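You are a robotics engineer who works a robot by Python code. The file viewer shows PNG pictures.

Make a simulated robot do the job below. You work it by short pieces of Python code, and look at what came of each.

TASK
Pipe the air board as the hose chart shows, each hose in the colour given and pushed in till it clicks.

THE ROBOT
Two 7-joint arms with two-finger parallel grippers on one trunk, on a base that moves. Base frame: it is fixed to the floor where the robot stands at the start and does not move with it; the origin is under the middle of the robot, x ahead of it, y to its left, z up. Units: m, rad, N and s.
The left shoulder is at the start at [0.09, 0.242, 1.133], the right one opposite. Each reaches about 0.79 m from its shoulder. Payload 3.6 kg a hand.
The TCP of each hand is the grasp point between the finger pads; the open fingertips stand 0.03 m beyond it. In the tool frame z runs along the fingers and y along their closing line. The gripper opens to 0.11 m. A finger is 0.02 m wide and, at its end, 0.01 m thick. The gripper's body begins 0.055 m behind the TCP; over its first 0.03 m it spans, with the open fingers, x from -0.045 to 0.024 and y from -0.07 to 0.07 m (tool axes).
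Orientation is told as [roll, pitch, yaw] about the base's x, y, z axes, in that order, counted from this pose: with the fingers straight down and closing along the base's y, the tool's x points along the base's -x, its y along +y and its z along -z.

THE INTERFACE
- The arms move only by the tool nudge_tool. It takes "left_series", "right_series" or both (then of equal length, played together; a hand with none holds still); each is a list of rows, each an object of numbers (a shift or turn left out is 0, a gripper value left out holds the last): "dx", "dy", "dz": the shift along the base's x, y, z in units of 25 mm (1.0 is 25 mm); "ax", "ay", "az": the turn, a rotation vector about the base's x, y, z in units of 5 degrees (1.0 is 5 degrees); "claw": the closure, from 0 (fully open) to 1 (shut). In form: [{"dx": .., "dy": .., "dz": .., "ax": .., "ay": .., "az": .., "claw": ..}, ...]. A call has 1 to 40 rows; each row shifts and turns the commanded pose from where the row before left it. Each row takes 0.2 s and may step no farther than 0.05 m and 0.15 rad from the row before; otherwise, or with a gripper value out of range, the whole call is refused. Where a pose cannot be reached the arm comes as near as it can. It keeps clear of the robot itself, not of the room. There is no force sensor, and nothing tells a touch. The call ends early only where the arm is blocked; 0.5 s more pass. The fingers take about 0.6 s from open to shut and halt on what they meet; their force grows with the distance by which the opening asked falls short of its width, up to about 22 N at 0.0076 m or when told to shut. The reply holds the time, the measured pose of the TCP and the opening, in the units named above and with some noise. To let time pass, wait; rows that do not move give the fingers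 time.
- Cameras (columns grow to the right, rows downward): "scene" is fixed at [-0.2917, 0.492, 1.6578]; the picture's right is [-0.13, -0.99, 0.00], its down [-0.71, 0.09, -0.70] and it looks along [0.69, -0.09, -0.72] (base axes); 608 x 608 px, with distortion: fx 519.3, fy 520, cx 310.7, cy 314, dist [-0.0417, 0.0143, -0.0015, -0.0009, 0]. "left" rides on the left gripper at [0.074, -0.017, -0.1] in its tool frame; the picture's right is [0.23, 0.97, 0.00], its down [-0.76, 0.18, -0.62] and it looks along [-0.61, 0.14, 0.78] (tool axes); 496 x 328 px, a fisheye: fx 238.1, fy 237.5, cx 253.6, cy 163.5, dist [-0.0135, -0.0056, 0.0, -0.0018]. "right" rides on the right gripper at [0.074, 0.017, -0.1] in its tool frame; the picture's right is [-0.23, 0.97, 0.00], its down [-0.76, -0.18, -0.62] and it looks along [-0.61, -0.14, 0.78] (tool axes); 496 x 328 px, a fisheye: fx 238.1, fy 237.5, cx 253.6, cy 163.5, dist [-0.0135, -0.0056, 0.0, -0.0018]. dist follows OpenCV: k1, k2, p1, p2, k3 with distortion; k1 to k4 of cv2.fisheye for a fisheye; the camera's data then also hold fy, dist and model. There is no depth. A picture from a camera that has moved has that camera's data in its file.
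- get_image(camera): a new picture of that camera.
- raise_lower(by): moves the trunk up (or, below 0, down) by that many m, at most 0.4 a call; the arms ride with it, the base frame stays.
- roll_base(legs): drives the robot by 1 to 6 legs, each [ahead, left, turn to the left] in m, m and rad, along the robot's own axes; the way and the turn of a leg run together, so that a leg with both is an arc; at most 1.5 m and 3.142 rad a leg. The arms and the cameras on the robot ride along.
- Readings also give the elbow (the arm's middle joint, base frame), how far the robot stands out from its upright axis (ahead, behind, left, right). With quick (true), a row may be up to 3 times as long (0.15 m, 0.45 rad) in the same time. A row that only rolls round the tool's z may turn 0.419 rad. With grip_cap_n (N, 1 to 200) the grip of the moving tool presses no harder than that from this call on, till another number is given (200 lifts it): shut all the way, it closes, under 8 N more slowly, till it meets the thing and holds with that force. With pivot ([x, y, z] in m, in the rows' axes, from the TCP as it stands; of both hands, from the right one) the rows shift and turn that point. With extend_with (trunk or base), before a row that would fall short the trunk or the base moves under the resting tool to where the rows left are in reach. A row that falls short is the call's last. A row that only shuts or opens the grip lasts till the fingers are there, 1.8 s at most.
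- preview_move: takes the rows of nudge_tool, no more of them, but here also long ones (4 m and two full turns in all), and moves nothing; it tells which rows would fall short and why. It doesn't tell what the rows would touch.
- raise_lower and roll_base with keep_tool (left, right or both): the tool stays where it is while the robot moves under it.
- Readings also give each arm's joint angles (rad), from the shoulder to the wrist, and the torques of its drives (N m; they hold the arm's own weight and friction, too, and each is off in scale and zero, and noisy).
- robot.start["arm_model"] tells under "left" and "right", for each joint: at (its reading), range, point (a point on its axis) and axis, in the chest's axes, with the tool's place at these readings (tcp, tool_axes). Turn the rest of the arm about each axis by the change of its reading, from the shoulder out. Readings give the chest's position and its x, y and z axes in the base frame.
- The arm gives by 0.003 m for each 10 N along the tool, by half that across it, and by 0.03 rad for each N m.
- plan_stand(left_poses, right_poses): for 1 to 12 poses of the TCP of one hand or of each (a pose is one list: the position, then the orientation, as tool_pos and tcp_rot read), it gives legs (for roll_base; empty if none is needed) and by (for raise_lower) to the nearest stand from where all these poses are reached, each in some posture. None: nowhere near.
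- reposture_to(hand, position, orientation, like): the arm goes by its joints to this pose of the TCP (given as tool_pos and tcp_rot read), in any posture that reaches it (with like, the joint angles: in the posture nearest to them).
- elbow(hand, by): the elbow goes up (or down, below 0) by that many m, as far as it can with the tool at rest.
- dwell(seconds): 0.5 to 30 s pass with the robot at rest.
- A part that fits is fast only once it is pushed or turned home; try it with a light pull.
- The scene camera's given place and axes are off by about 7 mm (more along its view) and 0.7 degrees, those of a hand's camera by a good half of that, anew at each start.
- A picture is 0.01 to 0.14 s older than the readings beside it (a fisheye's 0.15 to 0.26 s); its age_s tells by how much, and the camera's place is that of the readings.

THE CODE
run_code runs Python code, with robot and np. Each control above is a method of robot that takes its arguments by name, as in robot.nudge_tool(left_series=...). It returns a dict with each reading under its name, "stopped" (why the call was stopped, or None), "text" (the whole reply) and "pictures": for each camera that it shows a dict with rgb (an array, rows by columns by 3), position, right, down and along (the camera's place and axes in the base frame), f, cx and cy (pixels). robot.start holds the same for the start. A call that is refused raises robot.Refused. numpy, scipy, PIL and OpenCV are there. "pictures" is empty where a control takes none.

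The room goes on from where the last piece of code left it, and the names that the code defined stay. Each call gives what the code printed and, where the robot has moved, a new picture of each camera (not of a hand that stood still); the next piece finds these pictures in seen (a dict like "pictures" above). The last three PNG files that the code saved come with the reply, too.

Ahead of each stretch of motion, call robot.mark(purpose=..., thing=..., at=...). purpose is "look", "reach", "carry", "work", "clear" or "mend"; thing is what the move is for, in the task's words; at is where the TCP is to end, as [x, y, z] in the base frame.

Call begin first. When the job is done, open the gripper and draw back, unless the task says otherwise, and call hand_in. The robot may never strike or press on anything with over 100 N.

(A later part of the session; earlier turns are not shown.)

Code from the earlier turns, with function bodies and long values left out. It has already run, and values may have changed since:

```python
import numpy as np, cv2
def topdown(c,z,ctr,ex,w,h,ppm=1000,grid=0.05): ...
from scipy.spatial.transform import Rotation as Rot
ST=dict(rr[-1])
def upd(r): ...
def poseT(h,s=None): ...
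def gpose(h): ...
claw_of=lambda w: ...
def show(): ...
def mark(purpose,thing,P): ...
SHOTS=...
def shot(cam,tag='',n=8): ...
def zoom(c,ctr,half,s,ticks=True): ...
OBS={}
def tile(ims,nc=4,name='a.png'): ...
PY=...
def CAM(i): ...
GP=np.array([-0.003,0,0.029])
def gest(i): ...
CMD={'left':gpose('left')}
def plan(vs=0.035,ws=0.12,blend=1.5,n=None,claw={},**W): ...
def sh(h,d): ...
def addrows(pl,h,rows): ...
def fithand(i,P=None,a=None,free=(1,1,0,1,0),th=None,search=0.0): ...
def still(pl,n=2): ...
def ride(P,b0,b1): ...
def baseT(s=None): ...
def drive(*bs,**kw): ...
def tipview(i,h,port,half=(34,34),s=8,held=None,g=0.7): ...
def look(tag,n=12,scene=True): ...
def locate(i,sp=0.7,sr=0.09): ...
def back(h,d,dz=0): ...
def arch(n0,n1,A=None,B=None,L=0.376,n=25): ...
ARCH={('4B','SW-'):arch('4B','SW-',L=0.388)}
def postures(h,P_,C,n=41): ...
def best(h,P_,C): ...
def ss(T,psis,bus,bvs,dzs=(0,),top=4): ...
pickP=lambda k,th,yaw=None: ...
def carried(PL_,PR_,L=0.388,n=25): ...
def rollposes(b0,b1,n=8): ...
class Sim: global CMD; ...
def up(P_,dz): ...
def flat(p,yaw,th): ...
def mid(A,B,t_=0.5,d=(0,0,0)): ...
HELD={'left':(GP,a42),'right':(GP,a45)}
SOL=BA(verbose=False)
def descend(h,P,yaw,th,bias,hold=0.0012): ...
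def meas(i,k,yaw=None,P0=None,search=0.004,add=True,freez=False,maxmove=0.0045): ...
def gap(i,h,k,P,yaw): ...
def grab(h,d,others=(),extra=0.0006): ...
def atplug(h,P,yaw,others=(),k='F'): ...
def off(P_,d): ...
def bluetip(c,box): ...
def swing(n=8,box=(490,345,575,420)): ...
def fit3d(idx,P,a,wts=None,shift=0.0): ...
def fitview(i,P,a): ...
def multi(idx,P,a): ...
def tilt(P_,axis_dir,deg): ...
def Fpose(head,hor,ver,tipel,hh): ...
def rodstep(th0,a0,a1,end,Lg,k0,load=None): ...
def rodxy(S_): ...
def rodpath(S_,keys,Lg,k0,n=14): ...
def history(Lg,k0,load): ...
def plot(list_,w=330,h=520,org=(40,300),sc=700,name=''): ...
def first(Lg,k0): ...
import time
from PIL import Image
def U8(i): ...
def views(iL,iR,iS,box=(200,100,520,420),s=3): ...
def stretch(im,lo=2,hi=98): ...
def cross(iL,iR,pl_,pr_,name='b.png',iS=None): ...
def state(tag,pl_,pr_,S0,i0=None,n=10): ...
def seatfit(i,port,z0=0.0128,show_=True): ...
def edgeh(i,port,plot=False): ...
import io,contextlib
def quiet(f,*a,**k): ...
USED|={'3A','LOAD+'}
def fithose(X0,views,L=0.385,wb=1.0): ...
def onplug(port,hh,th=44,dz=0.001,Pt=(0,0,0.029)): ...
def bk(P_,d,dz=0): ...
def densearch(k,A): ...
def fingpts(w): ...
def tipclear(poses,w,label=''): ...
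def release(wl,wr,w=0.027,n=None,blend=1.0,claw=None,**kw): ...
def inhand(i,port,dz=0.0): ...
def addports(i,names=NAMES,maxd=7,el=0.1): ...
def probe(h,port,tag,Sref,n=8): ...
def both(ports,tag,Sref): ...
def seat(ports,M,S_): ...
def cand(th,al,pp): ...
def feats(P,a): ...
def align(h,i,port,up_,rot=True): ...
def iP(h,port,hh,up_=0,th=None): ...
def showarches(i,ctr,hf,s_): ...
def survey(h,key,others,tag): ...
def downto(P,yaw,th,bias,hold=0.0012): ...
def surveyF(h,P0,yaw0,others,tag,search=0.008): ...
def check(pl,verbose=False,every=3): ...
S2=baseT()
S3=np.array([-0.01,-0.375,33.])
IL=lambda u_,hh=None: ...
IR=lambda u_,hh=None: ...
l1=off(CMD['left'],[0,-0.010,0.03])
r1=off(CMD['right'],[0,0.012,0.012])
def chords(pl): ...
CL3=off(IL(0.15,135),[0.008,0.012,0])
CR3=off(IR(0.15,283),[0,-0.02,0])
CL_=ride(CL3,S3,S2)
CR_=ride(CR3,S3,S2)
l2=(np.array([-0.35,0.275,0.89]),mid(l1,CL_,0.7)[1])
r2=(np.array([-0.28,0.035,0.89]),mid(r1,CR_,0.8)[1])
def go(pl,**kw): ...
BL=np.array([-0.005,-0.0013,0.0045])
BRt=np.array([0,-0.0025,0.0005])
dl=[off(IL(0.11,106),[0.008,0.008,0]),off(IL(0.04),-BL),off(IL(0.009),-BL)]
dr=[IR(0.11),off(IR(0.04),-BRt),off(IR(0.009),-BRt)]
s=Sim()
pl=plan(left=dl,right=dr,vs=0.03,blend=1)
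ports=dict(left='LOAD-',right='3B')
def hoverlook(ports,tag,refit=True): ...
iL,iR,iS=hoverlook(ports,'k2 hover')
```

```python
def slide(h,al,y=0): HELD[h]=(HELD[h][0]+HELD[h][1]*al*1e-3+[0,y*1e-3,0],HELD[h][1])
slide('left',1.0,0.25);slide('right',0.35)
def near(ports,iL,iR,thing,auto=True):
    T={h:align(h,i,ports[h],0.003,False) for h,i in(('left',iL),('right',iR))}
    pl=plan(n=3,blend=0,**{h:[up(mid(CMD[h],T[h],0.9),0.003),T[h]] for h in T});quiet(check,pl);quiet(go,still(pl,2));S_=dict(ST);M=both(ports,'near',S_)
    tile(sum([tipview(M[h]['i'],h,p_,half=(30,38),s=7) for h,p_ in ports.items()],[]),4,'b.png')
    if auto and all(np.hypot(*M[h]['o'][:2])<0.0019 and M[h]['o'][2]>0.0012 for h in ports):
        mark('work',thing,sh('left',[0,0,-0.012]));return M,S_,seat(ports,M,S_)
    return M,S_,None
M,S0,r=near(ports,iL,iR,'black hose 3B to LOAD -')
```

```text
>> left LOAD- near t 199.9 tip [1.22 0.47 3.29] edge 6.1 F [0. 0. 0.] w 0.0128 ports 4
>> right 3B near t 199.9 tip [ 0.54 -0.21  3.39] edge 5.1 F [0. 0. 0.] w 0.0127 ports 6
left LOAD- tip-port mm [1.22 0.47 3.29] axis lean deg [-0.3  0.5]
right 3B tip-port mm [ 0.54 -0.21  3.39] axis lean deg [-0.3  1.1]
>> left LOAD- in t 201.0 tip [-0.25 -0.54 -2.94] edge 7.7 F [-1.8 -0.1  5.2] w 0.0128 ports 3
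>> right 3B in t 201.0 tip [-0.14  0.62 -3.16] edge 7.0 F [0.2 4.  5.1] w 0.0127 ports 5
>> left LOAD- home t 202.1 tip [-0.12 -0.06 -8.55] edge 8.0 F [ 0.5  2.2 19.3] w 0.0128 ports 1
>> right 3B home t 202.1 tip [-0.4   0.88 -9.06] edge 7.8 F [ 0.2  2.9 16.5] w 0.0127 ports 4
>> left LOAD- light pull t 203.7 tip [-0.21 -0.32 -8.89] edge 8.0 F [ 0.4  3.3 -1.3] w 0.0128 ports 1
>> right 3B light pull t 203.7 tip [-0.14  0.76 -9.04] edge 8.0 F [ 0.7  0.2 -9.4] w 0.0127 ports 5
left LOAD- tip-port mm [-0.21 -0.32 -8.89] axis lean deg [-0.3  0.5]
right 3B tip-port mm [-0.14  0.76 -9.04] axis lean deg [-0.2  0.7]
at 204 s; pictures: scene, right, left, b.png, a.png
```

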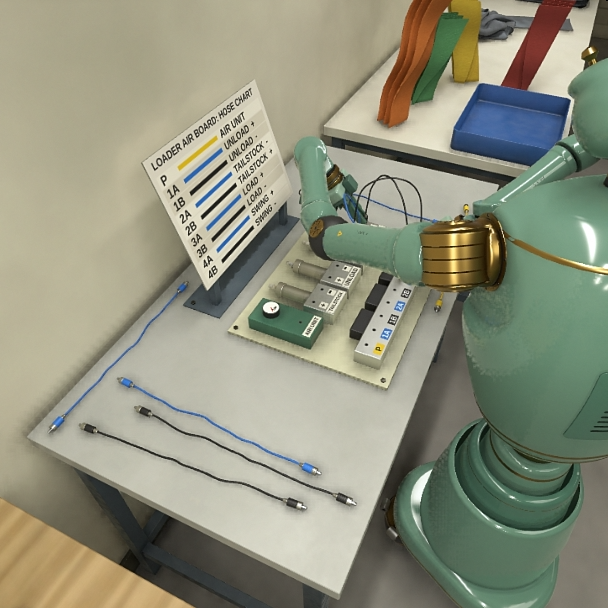

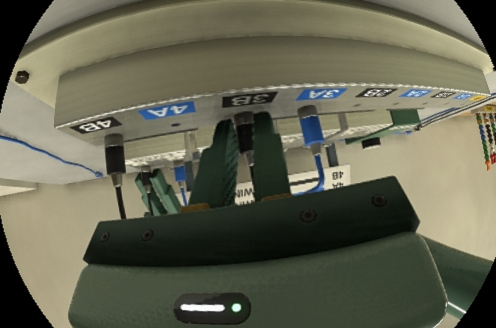

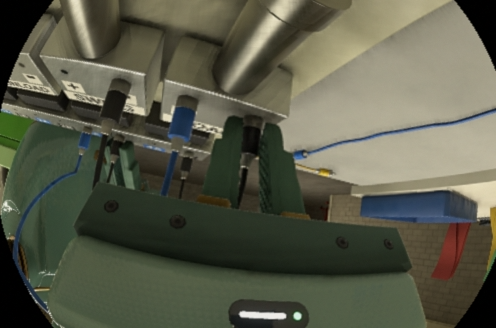

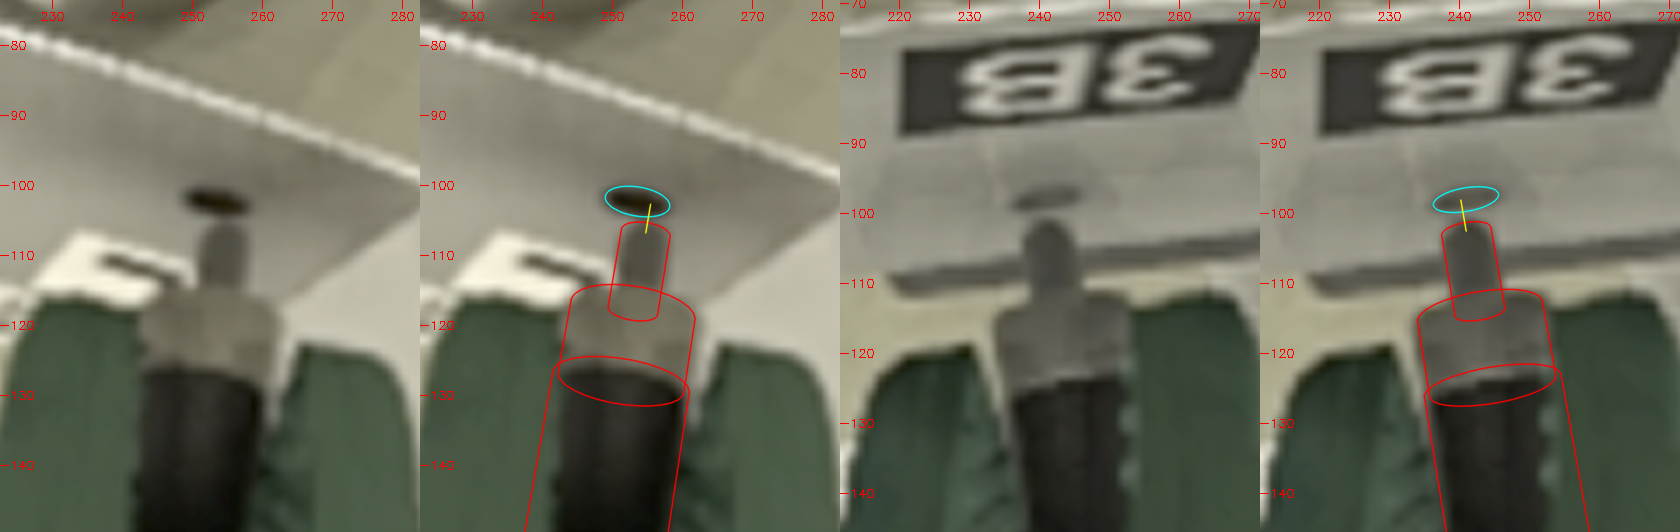

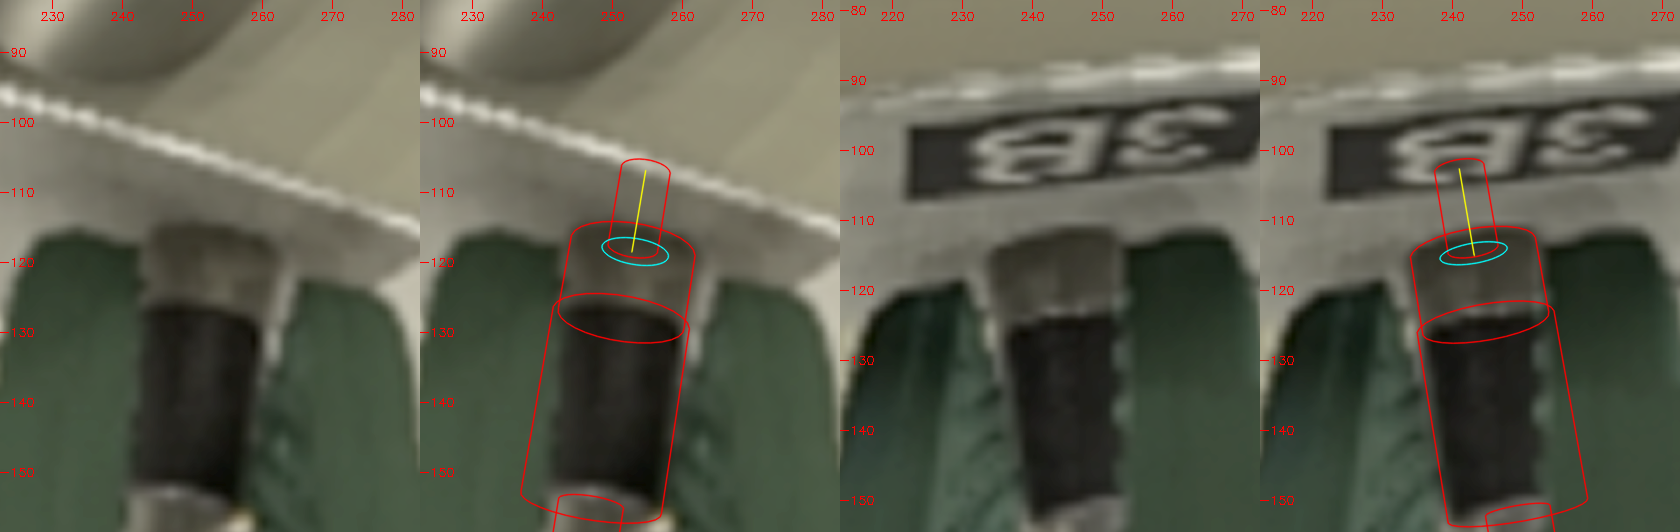

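```python
for i in(42,43,45,47,48,50,52):
    s=SHOTS[i];print(i,s['tag'],baseT(s['st']).round(3),{h:(np.round((lambda p,R:p+R@GP)(*poseT(h,s['st'])),3).tolist(),np.round(s['st'][h+'_joint angles'],2).tolist()) for h in CMD})
iL,iR,iS=look('k2 seated',n=10)
for i in (iL,iR): addports(i);locate(i)
im,o=zoom(CAM(iS),(385,215),(55,55),8);im2,o2=zoom(CAM(iL),(130,190),(125,110),4);tile([im,im2],2,'a.png')
```

```text
42 r1 transit [ 0.401 -0.345 92.346] {'left': ([0.101, 0.244, 0.993], [0.98, 0.66, -0.4, 2.04, 1.39, -2.17, -1.79]), 'right': ([0.541, 0.046, 0.93], [2.02, 0.72, -1.81, 2.14, -1.84, 1.76, -2.41])}
43 pre r1N [ 0.401 -0.346 92.325] {'left': ([0.101, 0.243, 0.994], [0.98, 0.66, -0.4, 2.04, 1.39, -2.17, -1.79]), 'right': ([0.417, -0.015, 0.838], [1.6, 0.3, -1.79, 1.61, -1.52, 1.78, -2.38])}
45 closed [ 0.401 -0.346 92.333] {'left': ([0.101, 0.243, 0.993], [0.98, 0.66, -0.4, 2.04, 1.39, -2.17, -1.79]), 'right': ([0.417, -0.014, 0.808], [1.55, 0.28, -1.82, 1.56, -1.55, 1.74, -2.42])}
47 r1 dragged [ 0.438 -0.723 91.044] {'left': ([0.151, -0.131, 0.994], [0.98, 0.66, -0.4, 2.04, 1.39, -2.17, -1.79]), 'right': ([0.468, -0.394, 0.886], [1.88, 0.33, -1.78, 2.15, -1.92, 1.62, -1.89])}
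48 r1 dragged [ 0.432 -0.77  91.049] {'left': ([0.147, -0.18, 0.995], [0.98, 0.66, -0.4, 2.04, 1.39, -2.17, -1.79]), 'right': ([0.465, -0.444, 0.886], [1.88, 0.33, -1.78, 2.15, -1.92, 1.62, -1.89])}
50 pre r1F [ 0.432 -0.77  91.049] {'left': ([0.452, -0.058, 0.844], [1.2, -0.12, -1.02, 0.99, 0.48, -1.4, -1.75]), 'right': ([0.465, -0.444, 0.886], [1.88, 0.33, -1.78, 2.15, -1.92, 1.62, -1.89])}
52 closed [ 0.432 -0.77  91.049] {'left': ([0.452, -0.056, 0.807], [1.18, -0.16, -1.07, 0.86, 0.4, -1.27, -1.71]), 'right': ([0.465, -0.444, 0.886], [1.88, 0.33, -1.78, 2.15, -1.92, 1.62, -1.89])}
shot 170 left k2 seated
shot 171 right k2 seated
shot 172 scene k2 seated
shot 170 ports ['SW+'] median off [-0.65  1.56]
  located 170 [ 0.35 -0.89 -0.03  0.02  0.01  0.03] rms px 0.02
shot 171 ports ['1A', '1B', '2A', '2B', '4A'] median off [-0.05  0.1 ]
  located 171 [ 0.26 -0.21  0.27 -0.   -0.03  0.01] rms px 0.15
at 204 s; pictures: a.png
```

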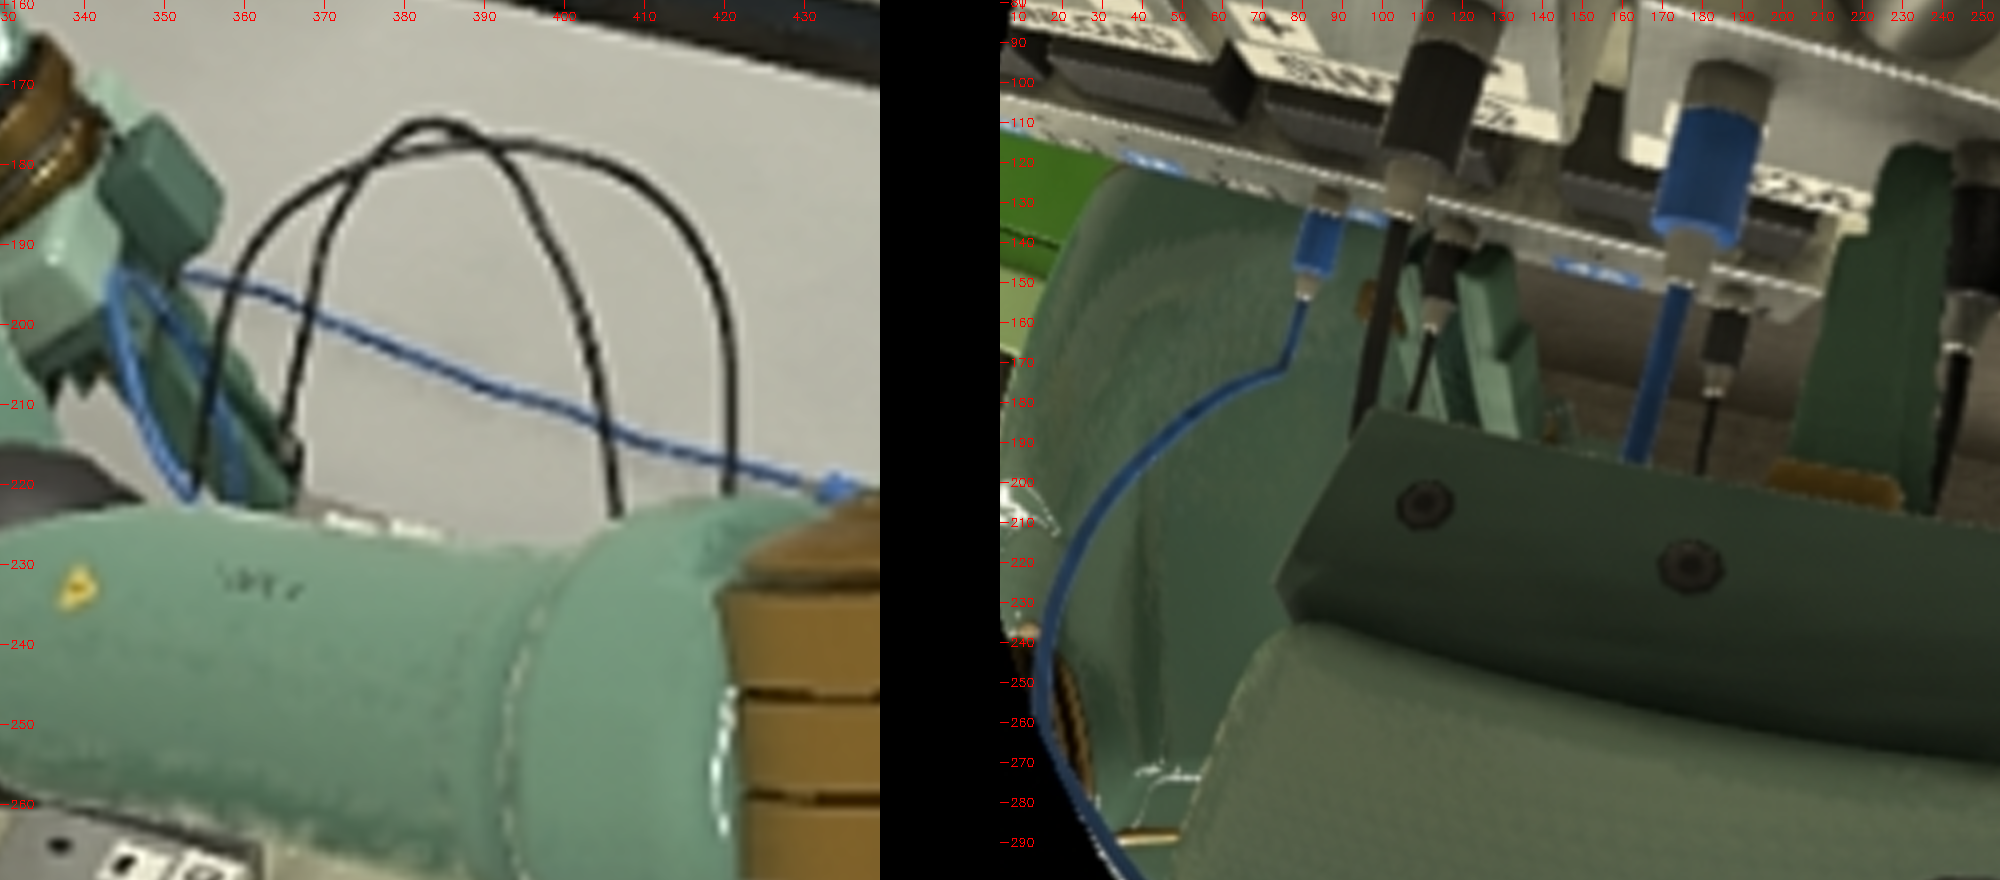

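```python
p1=[(354.6,219),(356.5,207),(359,195),(363,187),(370,182),(380,178.7),(391,177.3),(402,179),(411,184),(417,191),(420.4,201),(421,212),(420.8,220)]
p2=[(365.8,212),(368,201),(369.7,191),(373,184),(378,178),(383.5,174.6),(389,176.5),(394,182),(399,191),(403,202),(405.3,213),(406.8,223)]
def fitprior(X0,views): 
    return fithose(X0,views)
A1=fithose(ARCH[('4B','SW-')],[(CAM(iS),p1,1.0,(0.9,0.1))]);A2=fithose(arch('3B','LOAD-',L=0.385),[(CAM(iS),p2,1.0,(0.97,0.25))])
print(A1[::3].round(3));print(A2[::3].round(3))
ARCH[('4B','SW-')]=A1;ARCH[('3B','LOAD-')]=A2;USED|={'3B','LOAD-'}
b0=baseT();S1=np.array([0.42,-0.35,84.])
PN=up(pickP(('r2',1),45),0.07);TR=ride(off(PN,[0,-0.02,0.02]),S1,b0);print(TR[0])
for pos,yw,th in(([0.30,0.12,1.13],105,60),([0.28,0.15,1.12],110,65),([0.33,0.10,1.13],100,55)):
    TL=(np.array(pos),ride(flat([0,0,0],yw,th),S1,b0)[1]);print(ride(TL,b0,S1)[0])
    wl=[back('left',0.05),(np.array([0.335,0.225,1.02]),mid(CMD['left'],TL,0.3)[1]),(np.array([0.325,0.2,1.10]),mid(CMD['left'],TL,0.6)[1]),TL];wr=[back('right',0.05),off(mid(back('right',0.05),TR,0.4),[0,-0.02,0.03]),TR]
    s=Sim();s.arms(left=wl,right=wr);s.roll(S1);pl=plan(left=wl,right=wr)
    for h in CMD: tipclear(pl[1][h],0.03,h)
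```

```text
cost 3.0
cost 2.6
[[0.311 0.003 0.878]
 [0.313 0.006 0.926]
 [0.314 0.016 0.973]
 [0.306 0.043 1.011]
 [0.288 0.085 1.025]
 [0.27  0.127 1.012]
 [0.257 0.148 0.973]
 [0.249 0.149 0.926]
 [0.244 0.153 0.878]]
[[0.221 0.003 0.878]
 [0.223 0.009 0.925]
 [0.232 0.024 0.97 ]
 [0.253 0.047 1.006]
 [0.284 0.079 1.022]
 [0.315 0.112 1.01 ]
 [0.332 0.137 0.972]
 [0.336 0.148 0.926]
 [0.334 0.153 0.878]]
[ 0.2776 -0.2153  0.8967]
[0.2269 0.1969 1.13  ]
    left rows 20 bad [] mg 0.28 d 0.573 |J6| 2.42 q [ 2.02  0.82 -1.24  1.95  2.37 -2.51 -0.77] el [0.01 0.17 1.2 ]
    right rows 20 bad [] mg 0.25 d 0.450 |J6| 0.67 q [ 1.78  0.26 -1.83  1.65 -1.35  1.77 -2.39] el [ 0.49 -0.41  1.13]
arms | lhand 12 arch3A@0, larm 13 arch3A@0, rhand 25 arch3B@0
roll | 
left fingers: 3A 13@0, 3B 8@0, cyl 9@0
right fingers: 3A 19@0, 3B 9@0, manif 12@0
[0.191  0.2001 1.12  ]
    left rows 20 bad [] mg 0.24 d 0.575 |J6| 2.42 q [ 2.03  0.89 -1.28  1.89  2.42 -2.5  -0.79] el [-0.01  0.18  1.2 ]
    right rows 20 bad [] mg 0.25 d 0.450 |J6| 0.67 q [ 1.78  0.26 -1.83  1.65 -1.35  1.77 -2.39] el [ 0.49 -0.41  1.13]
arms | lhand 12 arch3A@0, larm 13 arch3A@0, rhand 25 arch3B@0
roll | 
left fingers: 3A 13@0, 3B 8@0, cyl 8@0
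right fingers: 3A 19@0, 3B 9@0, manif 12@0
[0.2613 0.2077 1.13  ]
    left rows 20 bad [] mg 0.30 d 0.573 |J6| 2.42 q [ 1.93  0.73 -1.15  1.97  2.26 -2.53 -0.78] el [0.04 0.17 1.18]
    right rows 20 bad [] mg 0.25 d 0.450 |J6| 0.67 q [ 1.78  0.26 -1.83  1.65 -1.35  1.77 -2.39] el [ 0.49 -0.41  1.13]
arms | lhand 12 arch3A@0, larm 14 arch3A@0, rhand 25 arch3B@0
roll | 
left fingers: 3A 13@0, 3B 8@0, cyl 9@0
right fingers: 3A 19@0, 3B 9@0, manif 12@0
at 204 s; pictures: none, as the robot has not moved
```

```python
for hf,hn in((120,282),(130,282),(140,282),(150,282)):
    print(hf,hn);ss([('left',iP('left','SW+',hf)),('right',iP('right','4A',hn))],(40,45,50,55,60),np.arange(-0.09,0.13,0.03),(-0.36,-0.39,-0.42,-0.45),top=3)
s=Sim();s.arms(left=wl,right=wr);s.roll(S1);s.arms(right=[pickP(('r2',1),45)])
DR=flat([0.485,-0.012,0.875],268,80);s.arms(right=[up(pickP(('r2',1),45),0.025),DR]);S2=np.array([0.425,-0.67,84.]);s.roll(S2);print(s.P['right'][0],s.P['left'][0])
Fg=flat([0.512,0.078,0.807],86,41);s.arms(left=[off(Fg,[-0.05,-0.04,0.18]),up(Fg,0.04)]);s.arms(left=[Fg])
```

```text
120 282
  1.08 (-0.09, -0.36, 40.0, 0.0) mg 0.45 d 0.51 el [-0.14  0.18  1.03] arm 0.054 arch3A hand 0.029 arch3A tor 0.32 | mg 0.44 d 0.39 el [ 0.43 -0.39  1.12] arm 0.075 arch4B hand 0.013 arch4B tor 0.19
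  1.08 (-0.09, -0.39, 40.0, 0.0) mg 0.46 d 0.53 el [-0.13  0.14  1.02] arm 0.054 arch3A hand 0.029 arch3A tor 0.33 | mg 0.52 d 0.42 el [ 0.42 -0.38  1.15] arm 0.075 arch4B hand 0.013 arch4B tor 0.20
  1.08 (-0.09, -0.42, 40.0, 0.0) mg 0.48 d 0.56 el [-0.1   0.1   1.02] arm 0.054 arch3A hand 0.029 arch3A tor 0.34 | mg 0.48 d 0.45 el [ 0.4  -0.39  1.15] arm 0.075 arch4B hand 0.013 arch4B tor 0.21
130 282
  1.09 (-0.09, -0.36, 40.0, 0.0) mg 0.47 d 0.49 el [-0.17  0.19  1.06] arm 0.055 arch3A hand 0.027 arch3A tor 0.32 | mg 0.44 d 0.39 el [ 0.43 -0.39  1.12] arm 0.075 arch4B hand 0.013 arch4B tor 0.19
  1.09 (-0.09, -0.39, 40.0, 0.0) mg 0.46 d 0.51 el [-0.16  0.15  1.04] arm 0.055 arch3A hand 0.027 arch3A tor 0.33 | mg 0.52 d 0.42 el [ 0.42 -0.38  1.15] arm 0.075 arch4B hand 0.013 arch4B tor 0.20
  1.09 (-0.09, -0.42, 40.0, 0.0) mg 0.46 d 0.53 el [-0.14  0.12  1.04] arm 0.055 arch3A hand 0.027 arch3A tor 0.34 | mg 0.48 d 0.45 el [ 0.4  -0.39  1.15] arm 0.075 arch4B hand 0.013 arch4B tor 0.21
140 282
  1.07 (-0.09, -0.36, 40.0, 0.0) mg 0.47 d 0.46 el [-0.19  0.19  1.1 ] arm 0.053 arch3A hand 0.023 arch3A tor 0.32 | mg 0.44 d 0.39 el [ 0.43 -0.39  1.12] arm 0.075 arch4B hand 0.013 arch4B tor 0.19
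  1.07 (-0.09, -0.39, 40.0, 0.0) mg 0.44 d 0.49 el [-0.18  0.16  1.09] arm 0.053 arch3A hand 0.023 arch3A tor 0.33 | mg 0.52 d 0.42 el [ 0.42 -0.38  1.15] arm 0.075 arch4B hand 0.013 arch4B tor 0.20
  1.07 (-0.09, -0.42, 40.0, 0.0) mg 0.46 d 0.51 el [-0.17  0.13  1.06] arm 0.053 arch3A hand 0.023 arch3A tor 0.34 | mg 0.48 d 0.45 el [ 0.4  -0.39  1.15] arm 0.075 arch4B hand 0.013 arch4B tor 0.21
150 282
  1.04 (-0.09, -0.36, 40.0, 0.0) mg 0.50 d 0.44 el [-0.19  0.2   1.14] arm 0.052 arch3A hand 0.020 arch3A tor 0.31 | mg 0.44 d 0.39 el [ 0.43 -0.39  1.12] arm 0.075 arch4B hand 0.013 arch4B tor 0.19
  1.04 (-0.09, -0.39, 40.0, 0.0) mg 0.44 d 0.46 el [-0.19  0.17  1.13] arm 0.052 arch3A hand 0.020 arch3A tor 0.32 | mg 0.52 d 0.42 el [ 0.42 -0.38  1.15] arm 0.075 arch4B hand 0.013 arch4B tor 0.20
  1.04 (-0.09, -0.42, 40.0, 0.0) mg 0.46 d 0.49 el [-0.19  0.13  1.1 ] arm 0.052 arch3A hand 0.020 arch3A tor 0.33 | mg 0.48 d 0.45 el [ 0.4  -0.39  1.15] arm 0.075 arch4B hand 0.013 arch4B tor 0.21
    left rows 20 bad [] mg 0.30 d 0.573 |J6| 2.42 q [ 1.93  0.73 -1.15  1.97  2.26 -2.53 -0.78] el [0.04 0.17 1.18]
    right rows 20 bad [] mg 0.25 d 0.450 |J6| 0.67 q [ 1.78  0.26 -1.83  1.65 -1.35  1.77 -2.39] el [ 0.49 -0.41  1.13]
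arms | lhand 12 arch3A@0, larm 14 arch3A@0, rhand 25 arch3B@0
roll | 
    right rows 4 bad [] mg 0.47 d 0.491 |J6| 1.73 q [ 1.62  0.18 -1.92  1.43 -1.44  1.74 -2.53] el [0.73 0.02 1.08]
arms | 
    right rows 8 bad [] mg 0.47 d 0.486 |J6| 1.43 q [ 1.99  0.26 -1.92  2.04 -1.73  1.43 -1.96] el [0.76 0.01 1.19]
arms | 
roll | 
[ 0.49  -0.332  0.875] [ 0.2663 -0.1123  1.13  ]
    left rows 15 bad [] mg 0.31 d 0.578 |J6| 1.17 q [ 1.43 -0.09 -1.41  0.77  0.75 -1.17 -1.66] el [ 0.28 -0.27  1.03]
arms | 
    left rows 2 bad [] mg 0.26 d 0.589 |J6| 1.02 q [ 1.4  -0.14 -1.49  0.63  0.71 -1.02 -1.66] el [ 0.3  -0.28  1.02]
arms | L-R 50 @1
at 204 s; pictures: none, as the robot has not moved
```

```python
TL=(np.array([0.33,0.10,1.13]),ride(flat([0,0,0],100,55),S1,b0)[1])
mark('clear','black hose 3B to LOAD -',TL)
pl=plan(left=[sh('left',[0,0,-0.0005])],right=[sh('right',[0,0,-0.0018])],n=1)
for h in CMD: addrows(pl,h,[dict(claw=claw_of(0.026))])
go(pl)
iL=quiet(probe,'left','LOAD-','open',S0)['i'];iR=quiet(probe,'right','3B','open',S0)['i']
print([ (p_,edgeh(iL,p_)[0]) for p_ in('LOAD-','LOAD+','SW-')],[(p_,edgeh(iR,p_)[0]) for p_ in('3B','3A','4B')])
```

```text
left err mm [-1.3  2.1  5.4] deg [ 0.17  0.13 -0.02] w 0.0256
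right err mm [ 0.  -0.3  4.9] deg [0.99 0.32 0.  ] w 0.0256
>> left LOAD- open t 205.1 tip [ 0.71 -1.51 -8.09] edge 8.1 F [-0.4 -0.7 -0.3] w 0.0256 ports 1
>> right 3B open t 205.1 tip [-0.93  0.38 -7.84] edge 8.2 F [ 0.1 -0.4  0.7] w 0.0256 ports 5
[('LOAD-', np.float64(8.1)), ('LOAD+', np.float64(7.9)), ('SW-', np.float64(8.0))] [('3B', np.float64(8.2)), ('3A', np.float64(8.0)), ('4B', np.float64(8.1))]
at 205 s; pictures: scene, right, left
```

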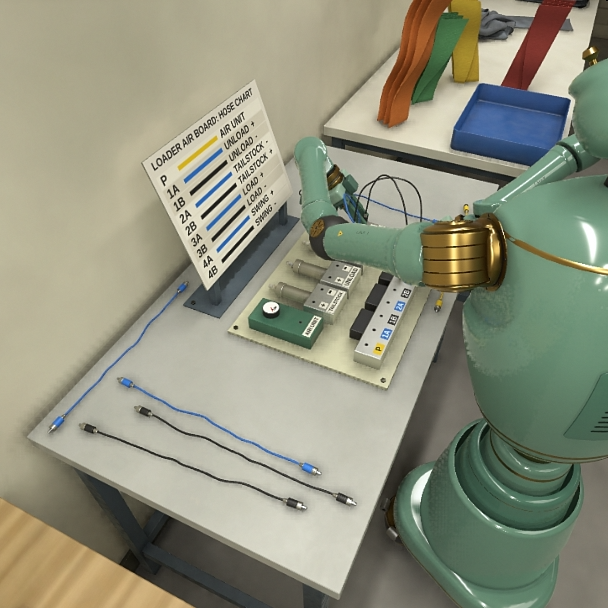

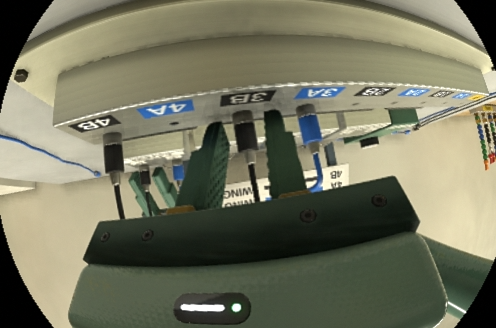

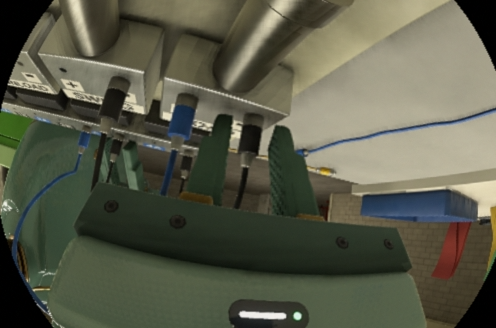

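```python
wl=[back('left',0.05),(np.array([0.335,0.225,1.02]),mid(CMD['left'],TL,0.3)[1]),(np.array([0.325,0.2,1.10]),mid(CMD['left'],TL,0.6)[1]),TL];wr=[back('right',0.05),off(mid(back('right',0.05),TR,0.4),[0,-0.02,0.03]),TR]
cl=[claw_of(0.026)]*7+[claw_of(0.036)]
pl=plan(left=wl,right=wr,claw=dict(left=cl,right=cl));check(pl);go(pl);show()
def rollok(*bs,hose=False,lim=0.02,ignore=()):
    s=Sim();s.hose=hose;b=io.StringIO()
    with contextlib.redirect_stdout(b): s.roll(*bs)
    txt=b.getvalue();print(txt.strip())
    for it in txt.split('|')[1].split(','):
        w=it.split()
        if len(w)>=2 and w[0]!='slack' and int(w[1])<lim*1e3 and not any(g in it for g in ignore): raise RuntimeError('too close: '+it)
rollok(S1);mark('reach','blue hose for 4A, near plug',pickP(('r2',1),45));drive(S1)
P,yaw,bias=survey('right',('r2',1),[('y',1),('y',0)],'pre r2N')
```

```text
left rows 20 bad [] min margin 0.30 max d 0.573 end q [ 1.93  0.73 -1.15  1.97  2.26 -2.53 -0.78] elbow [0.04 0.17 1.18]
right rows 20 bad [] min margin 0.25 max d 0.450 end q [ 1.78  0.26 -1.83  1.65 -1.35  1.78 -2.39] elbow [ 0.49 -0.41  1.13]
left err mm [-0.9  2.2  6.8] deg [ 0.3  -0.2   0.34] w 0.0359
right err mm [ 0.4 -0.5  3. ] deg [ 0.56 -0.89  0.04] w 0.0359
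left G [0.3291 0.1022 1.1368] z [ 0.378  0.438 -0.816] x [0.534 0.617 0.579] w 0.0359 q [ 1.96  0.74 -1.18  1.96  2.24 -2.49 -0.81] el [0.04 0.17 1.19]
right G [ 0.278  -0.2158  0.8997] z [-0.602 -0.345 -0.72 ] x [-0.624 -0.359  0.694] w 0.0359 q [ 2.01  0.17 -2.11  1.67 -1.02  1.56 -2.49] el [ 0.47 -0.39  1.2 ]
base [-0.0049 -0.3733 32.8246] chest [ 0.054 -0.338  1.138] t 209.6
roll |
[[0.2507024027612996, -0.3616326661915935, 0.8931798941991287]]
left G [0.2567 0.2097 1.1369] z [-0.103  0.565 -0.819] x [-0.146  0.805  0.575] w 0.0359 q [ 1.96  0.74 -1.18  1.96  2.24 -2.49 -0.81] el [0.03 0.02 1.19]
right G [ 0.4716 -0.0295  0.9002] z [-0.108 -0.685 -0.72 ] x [-0.11  -0.711  0.694] w 0.0359 q [ 2.01  0.17 -2.11  1.67 -1.02  1.56 -2.49] el [0.73 0.01 1.19]
base [ 0.419  -0.3502 84.0305] chest [ 0.427 -0.28   1.138] t 213.5
shot 175 right pre r2N
shot 175 ports [] median off [0. 0.]
175 ('r2', 1) [ 0.4742 -0.0075  0.8067] yaw 260.4 rms 11.5 moved [0.2 3.3 0. ] 
175 ('y', 1) [ 0.5764 -0.0643  0.8067] yaw 5.8 rms 17.9 moved [-3.6  1.7  0. ] 
175 ('y', 0) [ 0.1614 -0.0956  0.8067] yaw 182.0 rms 20.2 moved [-0.6  0.5  0. ] 
  located 175 [-0.61 -0.57 -0.88  0.02 -0.15  0.03] rms px 1.21
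175 ('r2', 1) [ 0.4751 -0.0085  0.8067] yaw 260.3 rms 11.4 moved [1.1 2.3 0. ] 
est-cmd [ 1.  -0.2  2.8]
at 214 s; pictures: scene, right, left, a.png
```

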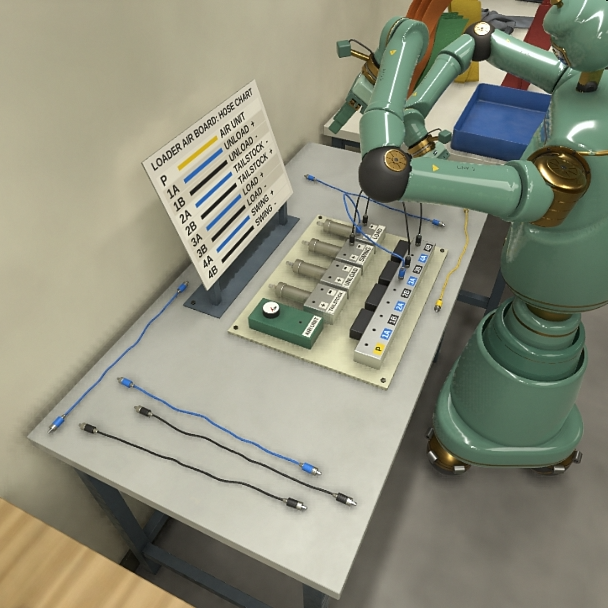

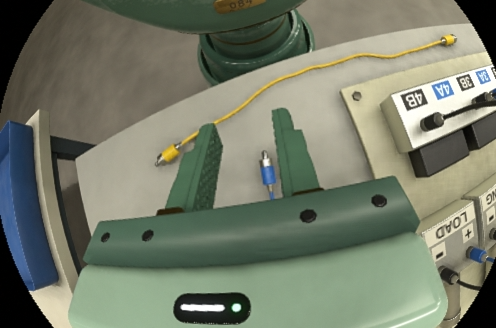

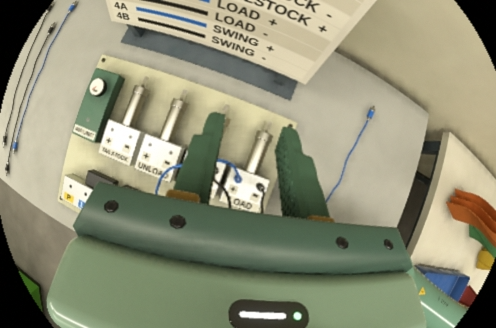

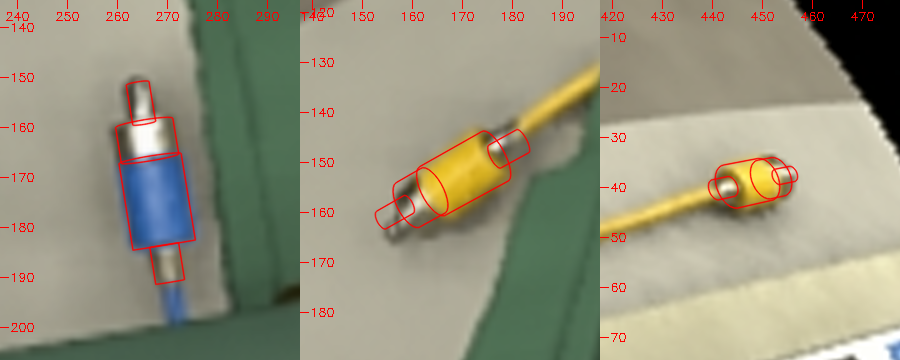

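```python
i=175;OBS[i]={('y',0):OBS[i][('y',0)]};locate(i)
for k in(('r2',1),('y',1)):
    P_,yw,_=meas(i,k,add=False,search=0.004);SOL['pl'][k]=P_;PY[k]=yw
P,yaw=SOL['pl'][('r2',1)],PY[('r2',1)];bias=gest(i)[0]-CMD['right'][0];print(bias)
tg=downto(P,yaw,45,bias,hold=0.0015);pl=plan(right=[up(tg,0.03),tg],n=6,blend=0.6);check(pl);go(still(pl))
d=atplug('right',P,yaw,[('y',1),('y',0)])
```

```text
located 175 [-0.24 -0.22  0.14  0.01 -0.03 -0.03] rms px 0.05
175 ('r2', 1) [ 0.4744 -0.0079  0.8067] yaw 260.4 rms 11.5 moved [0.4 3.  0. ] 
175 ('y', 1) [ 0.5767 -0.0646  0.8067] yaw 5.8 rms 17.9 moved [-3.3  1.4  0. ] 
[0.0006 0.0003 0.0017]
right rows 6 bad [] min margin 0.39 max d 0.492 end q [ 1.78  0.1  -2.18  1.43 -1.11  1.55 -2.6 ] elbow [0.71 0.02 1.12]
right err mm [-0.7 -1.2  2.8] deg [ 0.98 -0.16  0.19] w 0.0359
shot 176 right at F
shot 176 ports [] median off [0. 0.]
176 ('y', 1) [ 0.5757 -0.0663  0.8067] yaw 10.4 rms 19.0 moved [-1.1 -1.7  0. ] 
176 ('y', 0) [ 0.1626 -0.0914  0.8067] yaw 176.5 rms 0.2 moved [0.6 4.7 0. ] NOT USED
176 tmp [ 0.4744 -0.0106  0.8067] yaw 260.3 rms 16.0 moved [-0.  -2.8  0. ] 
  located 176 [ 0.92  2.59 -1.5  -0.03 -0.03  0.07] rms px 0.22
176 F [ 0.4744 -0.008   0.8067] yaw 260.3 rms 16.0 moved [ 0.  -0.1  0. ] 
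plug - grasp point mm [ 1.6 -2.2 -2.7] corner height mm 3.62 yaw diff -0.3 est-cmd [-0.9  2.3  2.9]
at 215 s; pictures: scene, right, a.png
```

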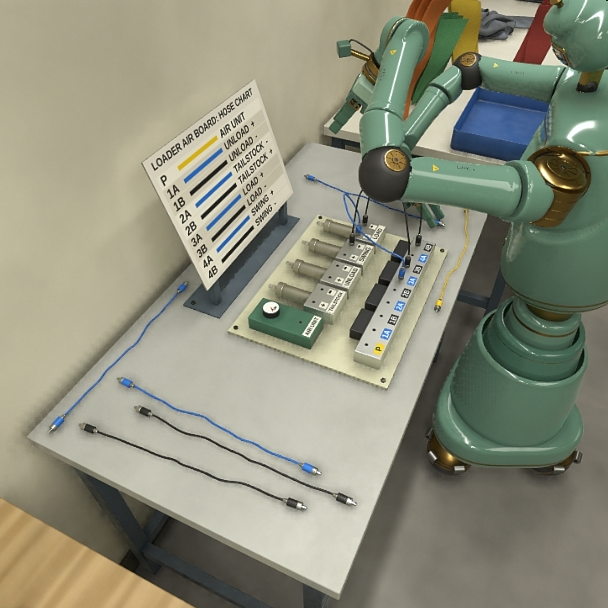

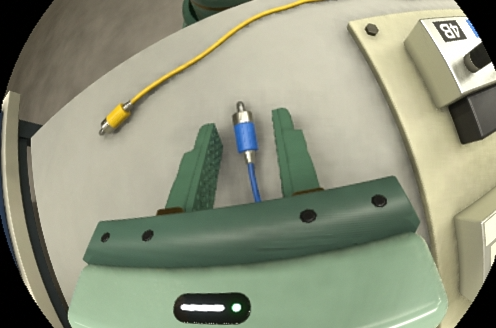

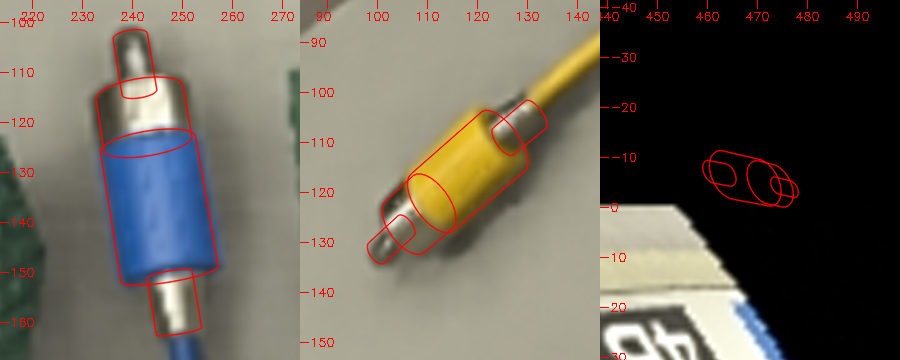

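```python
grab('right',d,[('y',1)],extra=0.0013)
DR=flat([0.495,-0.018,0.878],266,78);S2=np.array([0.43,-0.665,84.])
s=Sim();s.arms(right=[up(CMD['right'],0.025),DR]);s.roll(S2);print(s.P['right'][0]);pl=plan(right=[up(CMD['right'],0.025),DR]);check(pl)
```

```text
right err mm [1.  0.4 3.8] deg [ 0.98 -0.16  0.19] w 0.0131
shot 177 right closed
shot 177 ports [] median off [0. 0.]
177 ('y', 1) [ 0.5763 -0.065   0.8067] yaw 10.6 rms 19.8 moved [-0.4 -0.4  0. ] 
  located 177 [-0.19  0.43 -0.03 -0.02 -0.01 -0.02] rms px 0.03
shot 177 in hand P [-1.62  0.14 27.81] theta 45.9 side 0.0 rms 17.7
   corner height mm -0.91 tip y 0.14
    right rows 8 bad [] mg 0.39 d 0.487 |J6| 1.10 q [ 2.24  0.18 -2.18  2.06 -1.37  1.1  -1.97] el [ 0.73 -0.01  1.26]
arms | 
roll | 
[ 0.5063 -0.3326  0.878 ]
right rows 8 bad [] min margin 0.39 max d 0.487 end q [ 2.24  0.18 -2.18  2.06 -1.37  1.1  -1.97] elbow [ 0.73 -0.01  1.26]
at 217 s; pictures: scene, right, a.png
```

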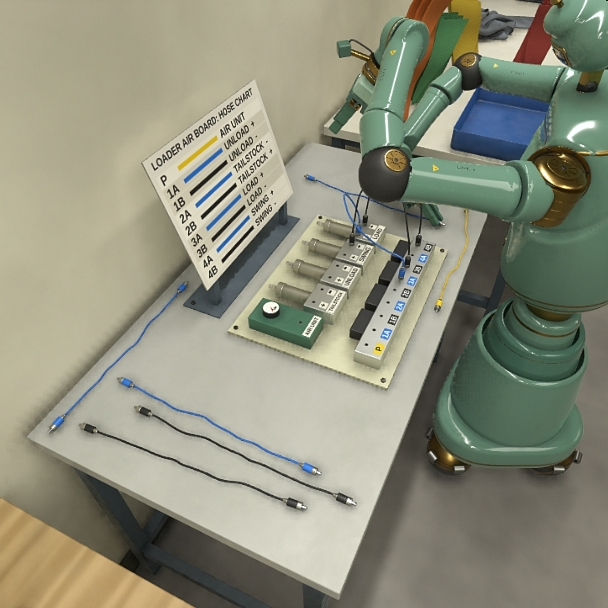

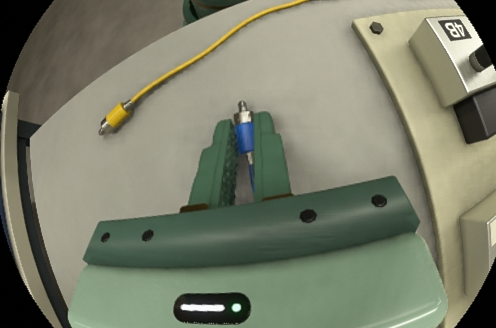

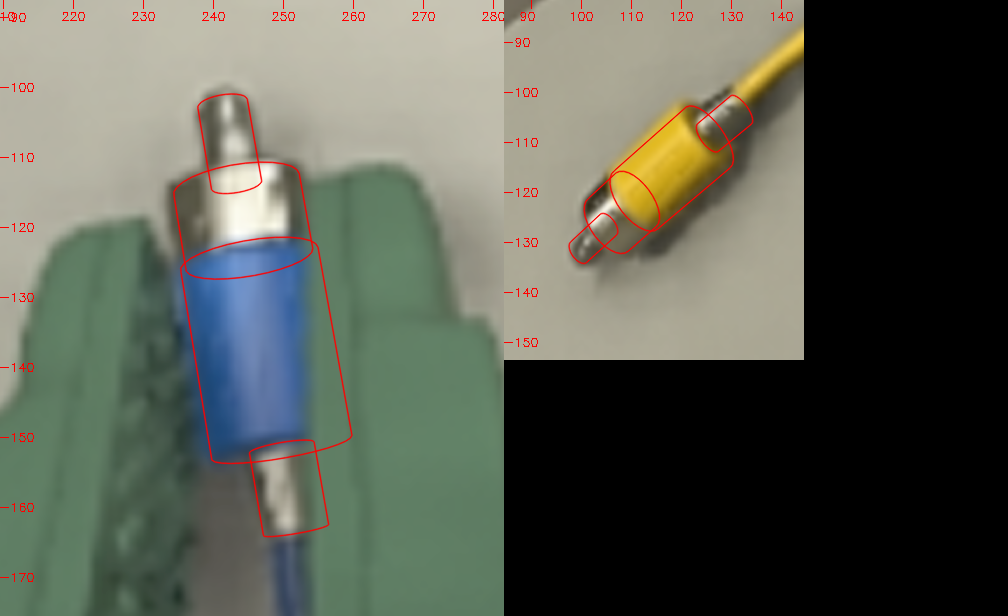

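```python
mark('carry','blue hose 4A to SWING +',ride(DR,baseT(),S2));go(pl);rollok(S2);drive(S2)
shot('scene','r2 dragged');iS=len(SHOTS)-1;shot('left','r2 dragged');iL=len(SHOTS)-1;addports(iL);locate(iL)
Image.fromarray(np.hstack([topdown(CAM(iS),SOL['zp'],(0.5,0.0),(1,0),0.4,0.4,2000),topdown(CAM(iL),SOL['zp'],(0.5,0.0),(1,0),0.4,0.4,2000)])).save('a.png')
```

```text
right err mm [1.2 1.1 0.8] deg [ 1.05 -0.07  0.  ] w 0.0131
roll |
[[-0.31171836280304915, -0.044159816596840415, 0.00024759907069156224]]
left G [ 0.269  -0.0922  1.1375] z [-0.103  0.567 -0.817] x [-0.146  0.804  0.576] w 0.0359 q [ 1.96  0.74 -1.18  1.96  2.24 -2.49 -0.81] el [ 0.04 -0.28  1.19]
right G [ 0.5095 -0.3184  0.8799] z [-0.011 -0.19  -0.982] x [-0.068 -0.979  0.19 ] w 0.0131 q [ 2.21  0.21 -2.13  2.08 -1.45  1.14 -1.93] el [ 0.76 -0.31  1.25]
base [ 0.4343 -0.6504 83.9939] chest [ 0.442 -0.582  1.137] t 221.3
shot 178 scene r2 dragged
shot 179 left r2 dragged
shot 179 ports ['P', '1A', '1B', '2A', '2B', '4A', 'TAIL-', 'UNL+', 'SW+'] median off [-0.61 -0.18]
  located 179 [ 0.59  0.06  0.43 -0.03  0.06  0.04] rms px 0.04
at 222 s; pictures: scene, right, left, a.png
```

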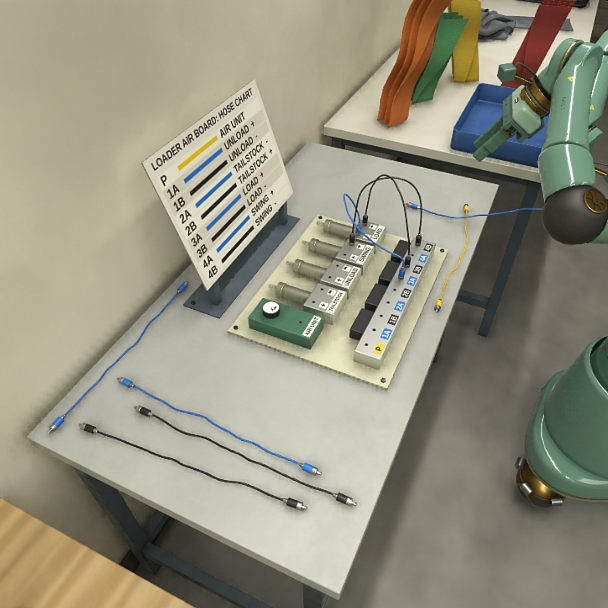

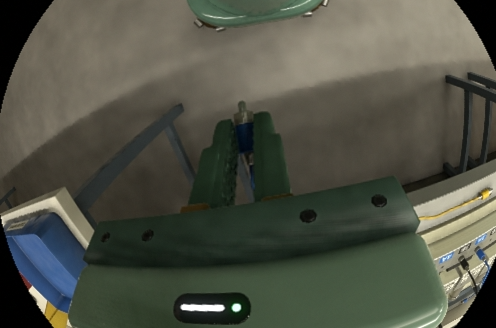

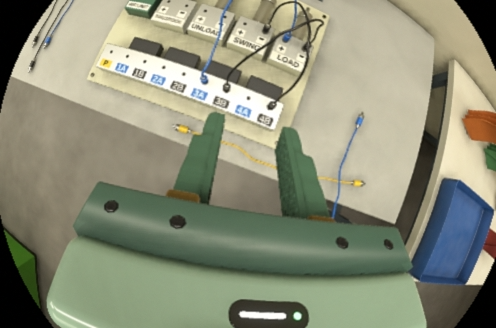

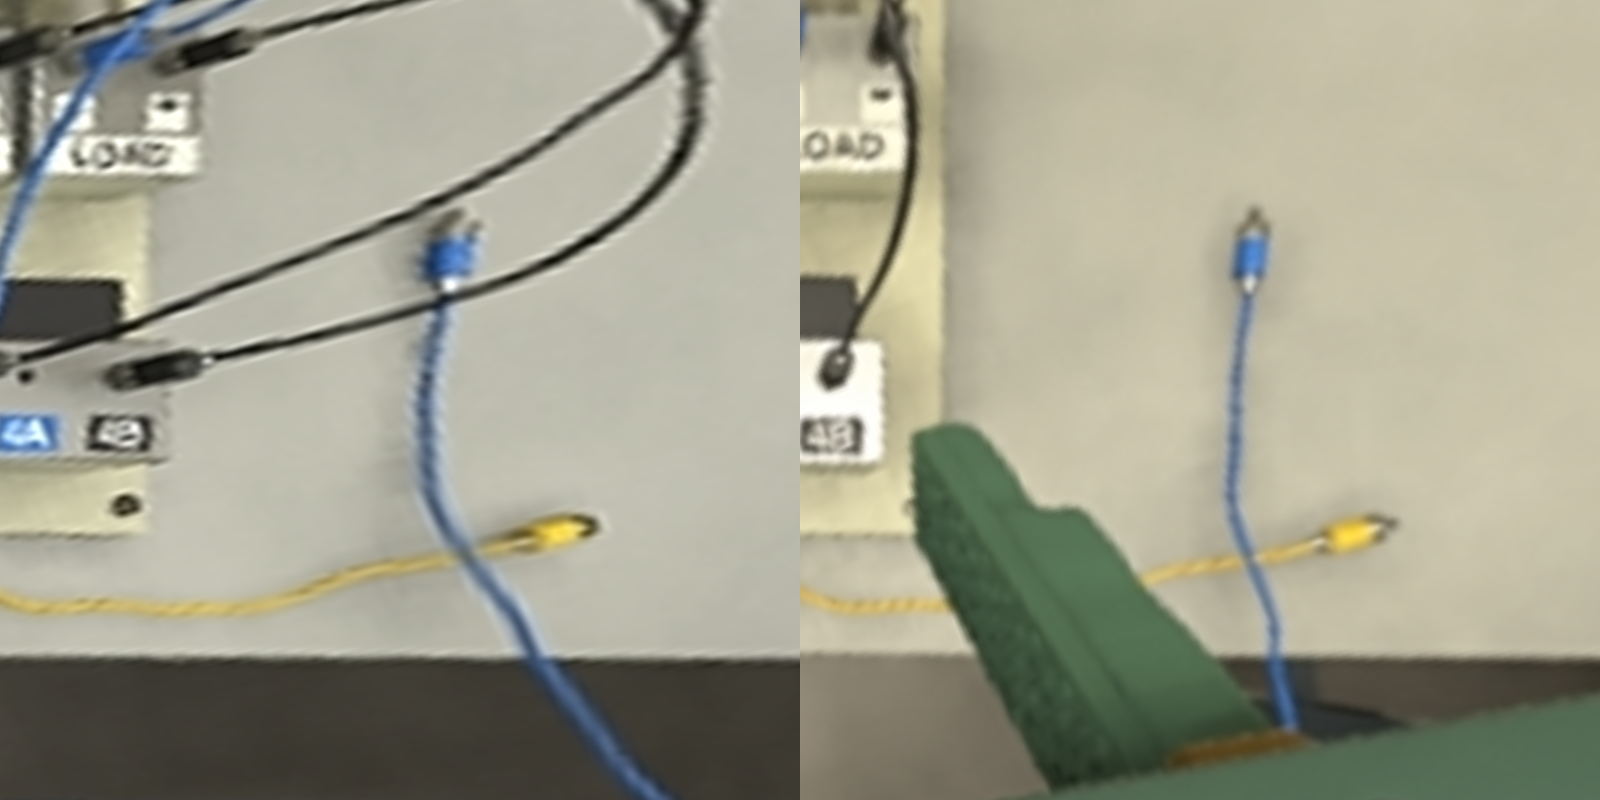

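```python
iS_free=iS;iL_free=iL
P,yaw,_=meas(iL,'F',P0=np.array([0.526,0.075,SOL['zp']]),yaw=86,add=False,search=0.005)
Fg=flat(P,yaw,41);wl=[off(Fg,[-0.07,-0.05,0.19]),off(up(Fg,0.04),[0.002,0.002,-0.005])]
s=Sim();s.arms(left=wl);s.arms(left=[Fg]);pl=plan(left=wl);check(pl);tipclear(pl[1]['left'],0.036)
mark('reach','blue hose for SWING +, far plug',Fg);go(still(pl))
P,yaw,bias=surveyF('left',P,yaw,[('y',1)],'pre r2F',search=0.004)
```

```text
179 F [0.5256 0.074  0.8067] yaw 84.7 rms 6.5 moved [-0.4 -1.   0. ] 
    left rows 15 bad [] mg 0.34 d 0.566 |J6| 1.25 q [ 1.38 -0.06 -1.37  0.9   0.7  -1.25 -1.61] el [ 0.28 -0.26  1.02]
arms | L-R 52 @9
    left rows 2 bad [] mg 0.33 d 0.573 |J6| 1.14 q [ 1.36 -0.08 -1.45  0.82  0.67 -1.14 -1.58] el [ 0.29 -0.26  1.01]
arms | 
left rows 15 bad [] min margin 0.34 max d 0.566 end q [ 1.38 -0.06 -1.37  0.9   0.7  -1.25 -1.61] elbow [ 0.28 -0.26  1.02]
 fingers: 
left err mm [0.  2.6 5.3] deg [0.69 0.09 0.42] w 0.0359
shot 180 left pre r2F
shot 180 ports [] median off [0. 0.]
180 ('y', 1) [ 0.5728 -0.0624  0.8067] yaw -5.7 rms 37.7 moved [-3.9  2.2  0. ] NOT USED
180 F [0.5261 0.0769 0.8067] yaw 86.9 rms 12.9 moved [0.6 2.9 0. ] 
est-cmd [-1.5  1.6  5.6]
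at 225 s; pictures: scene, left, a.png
```

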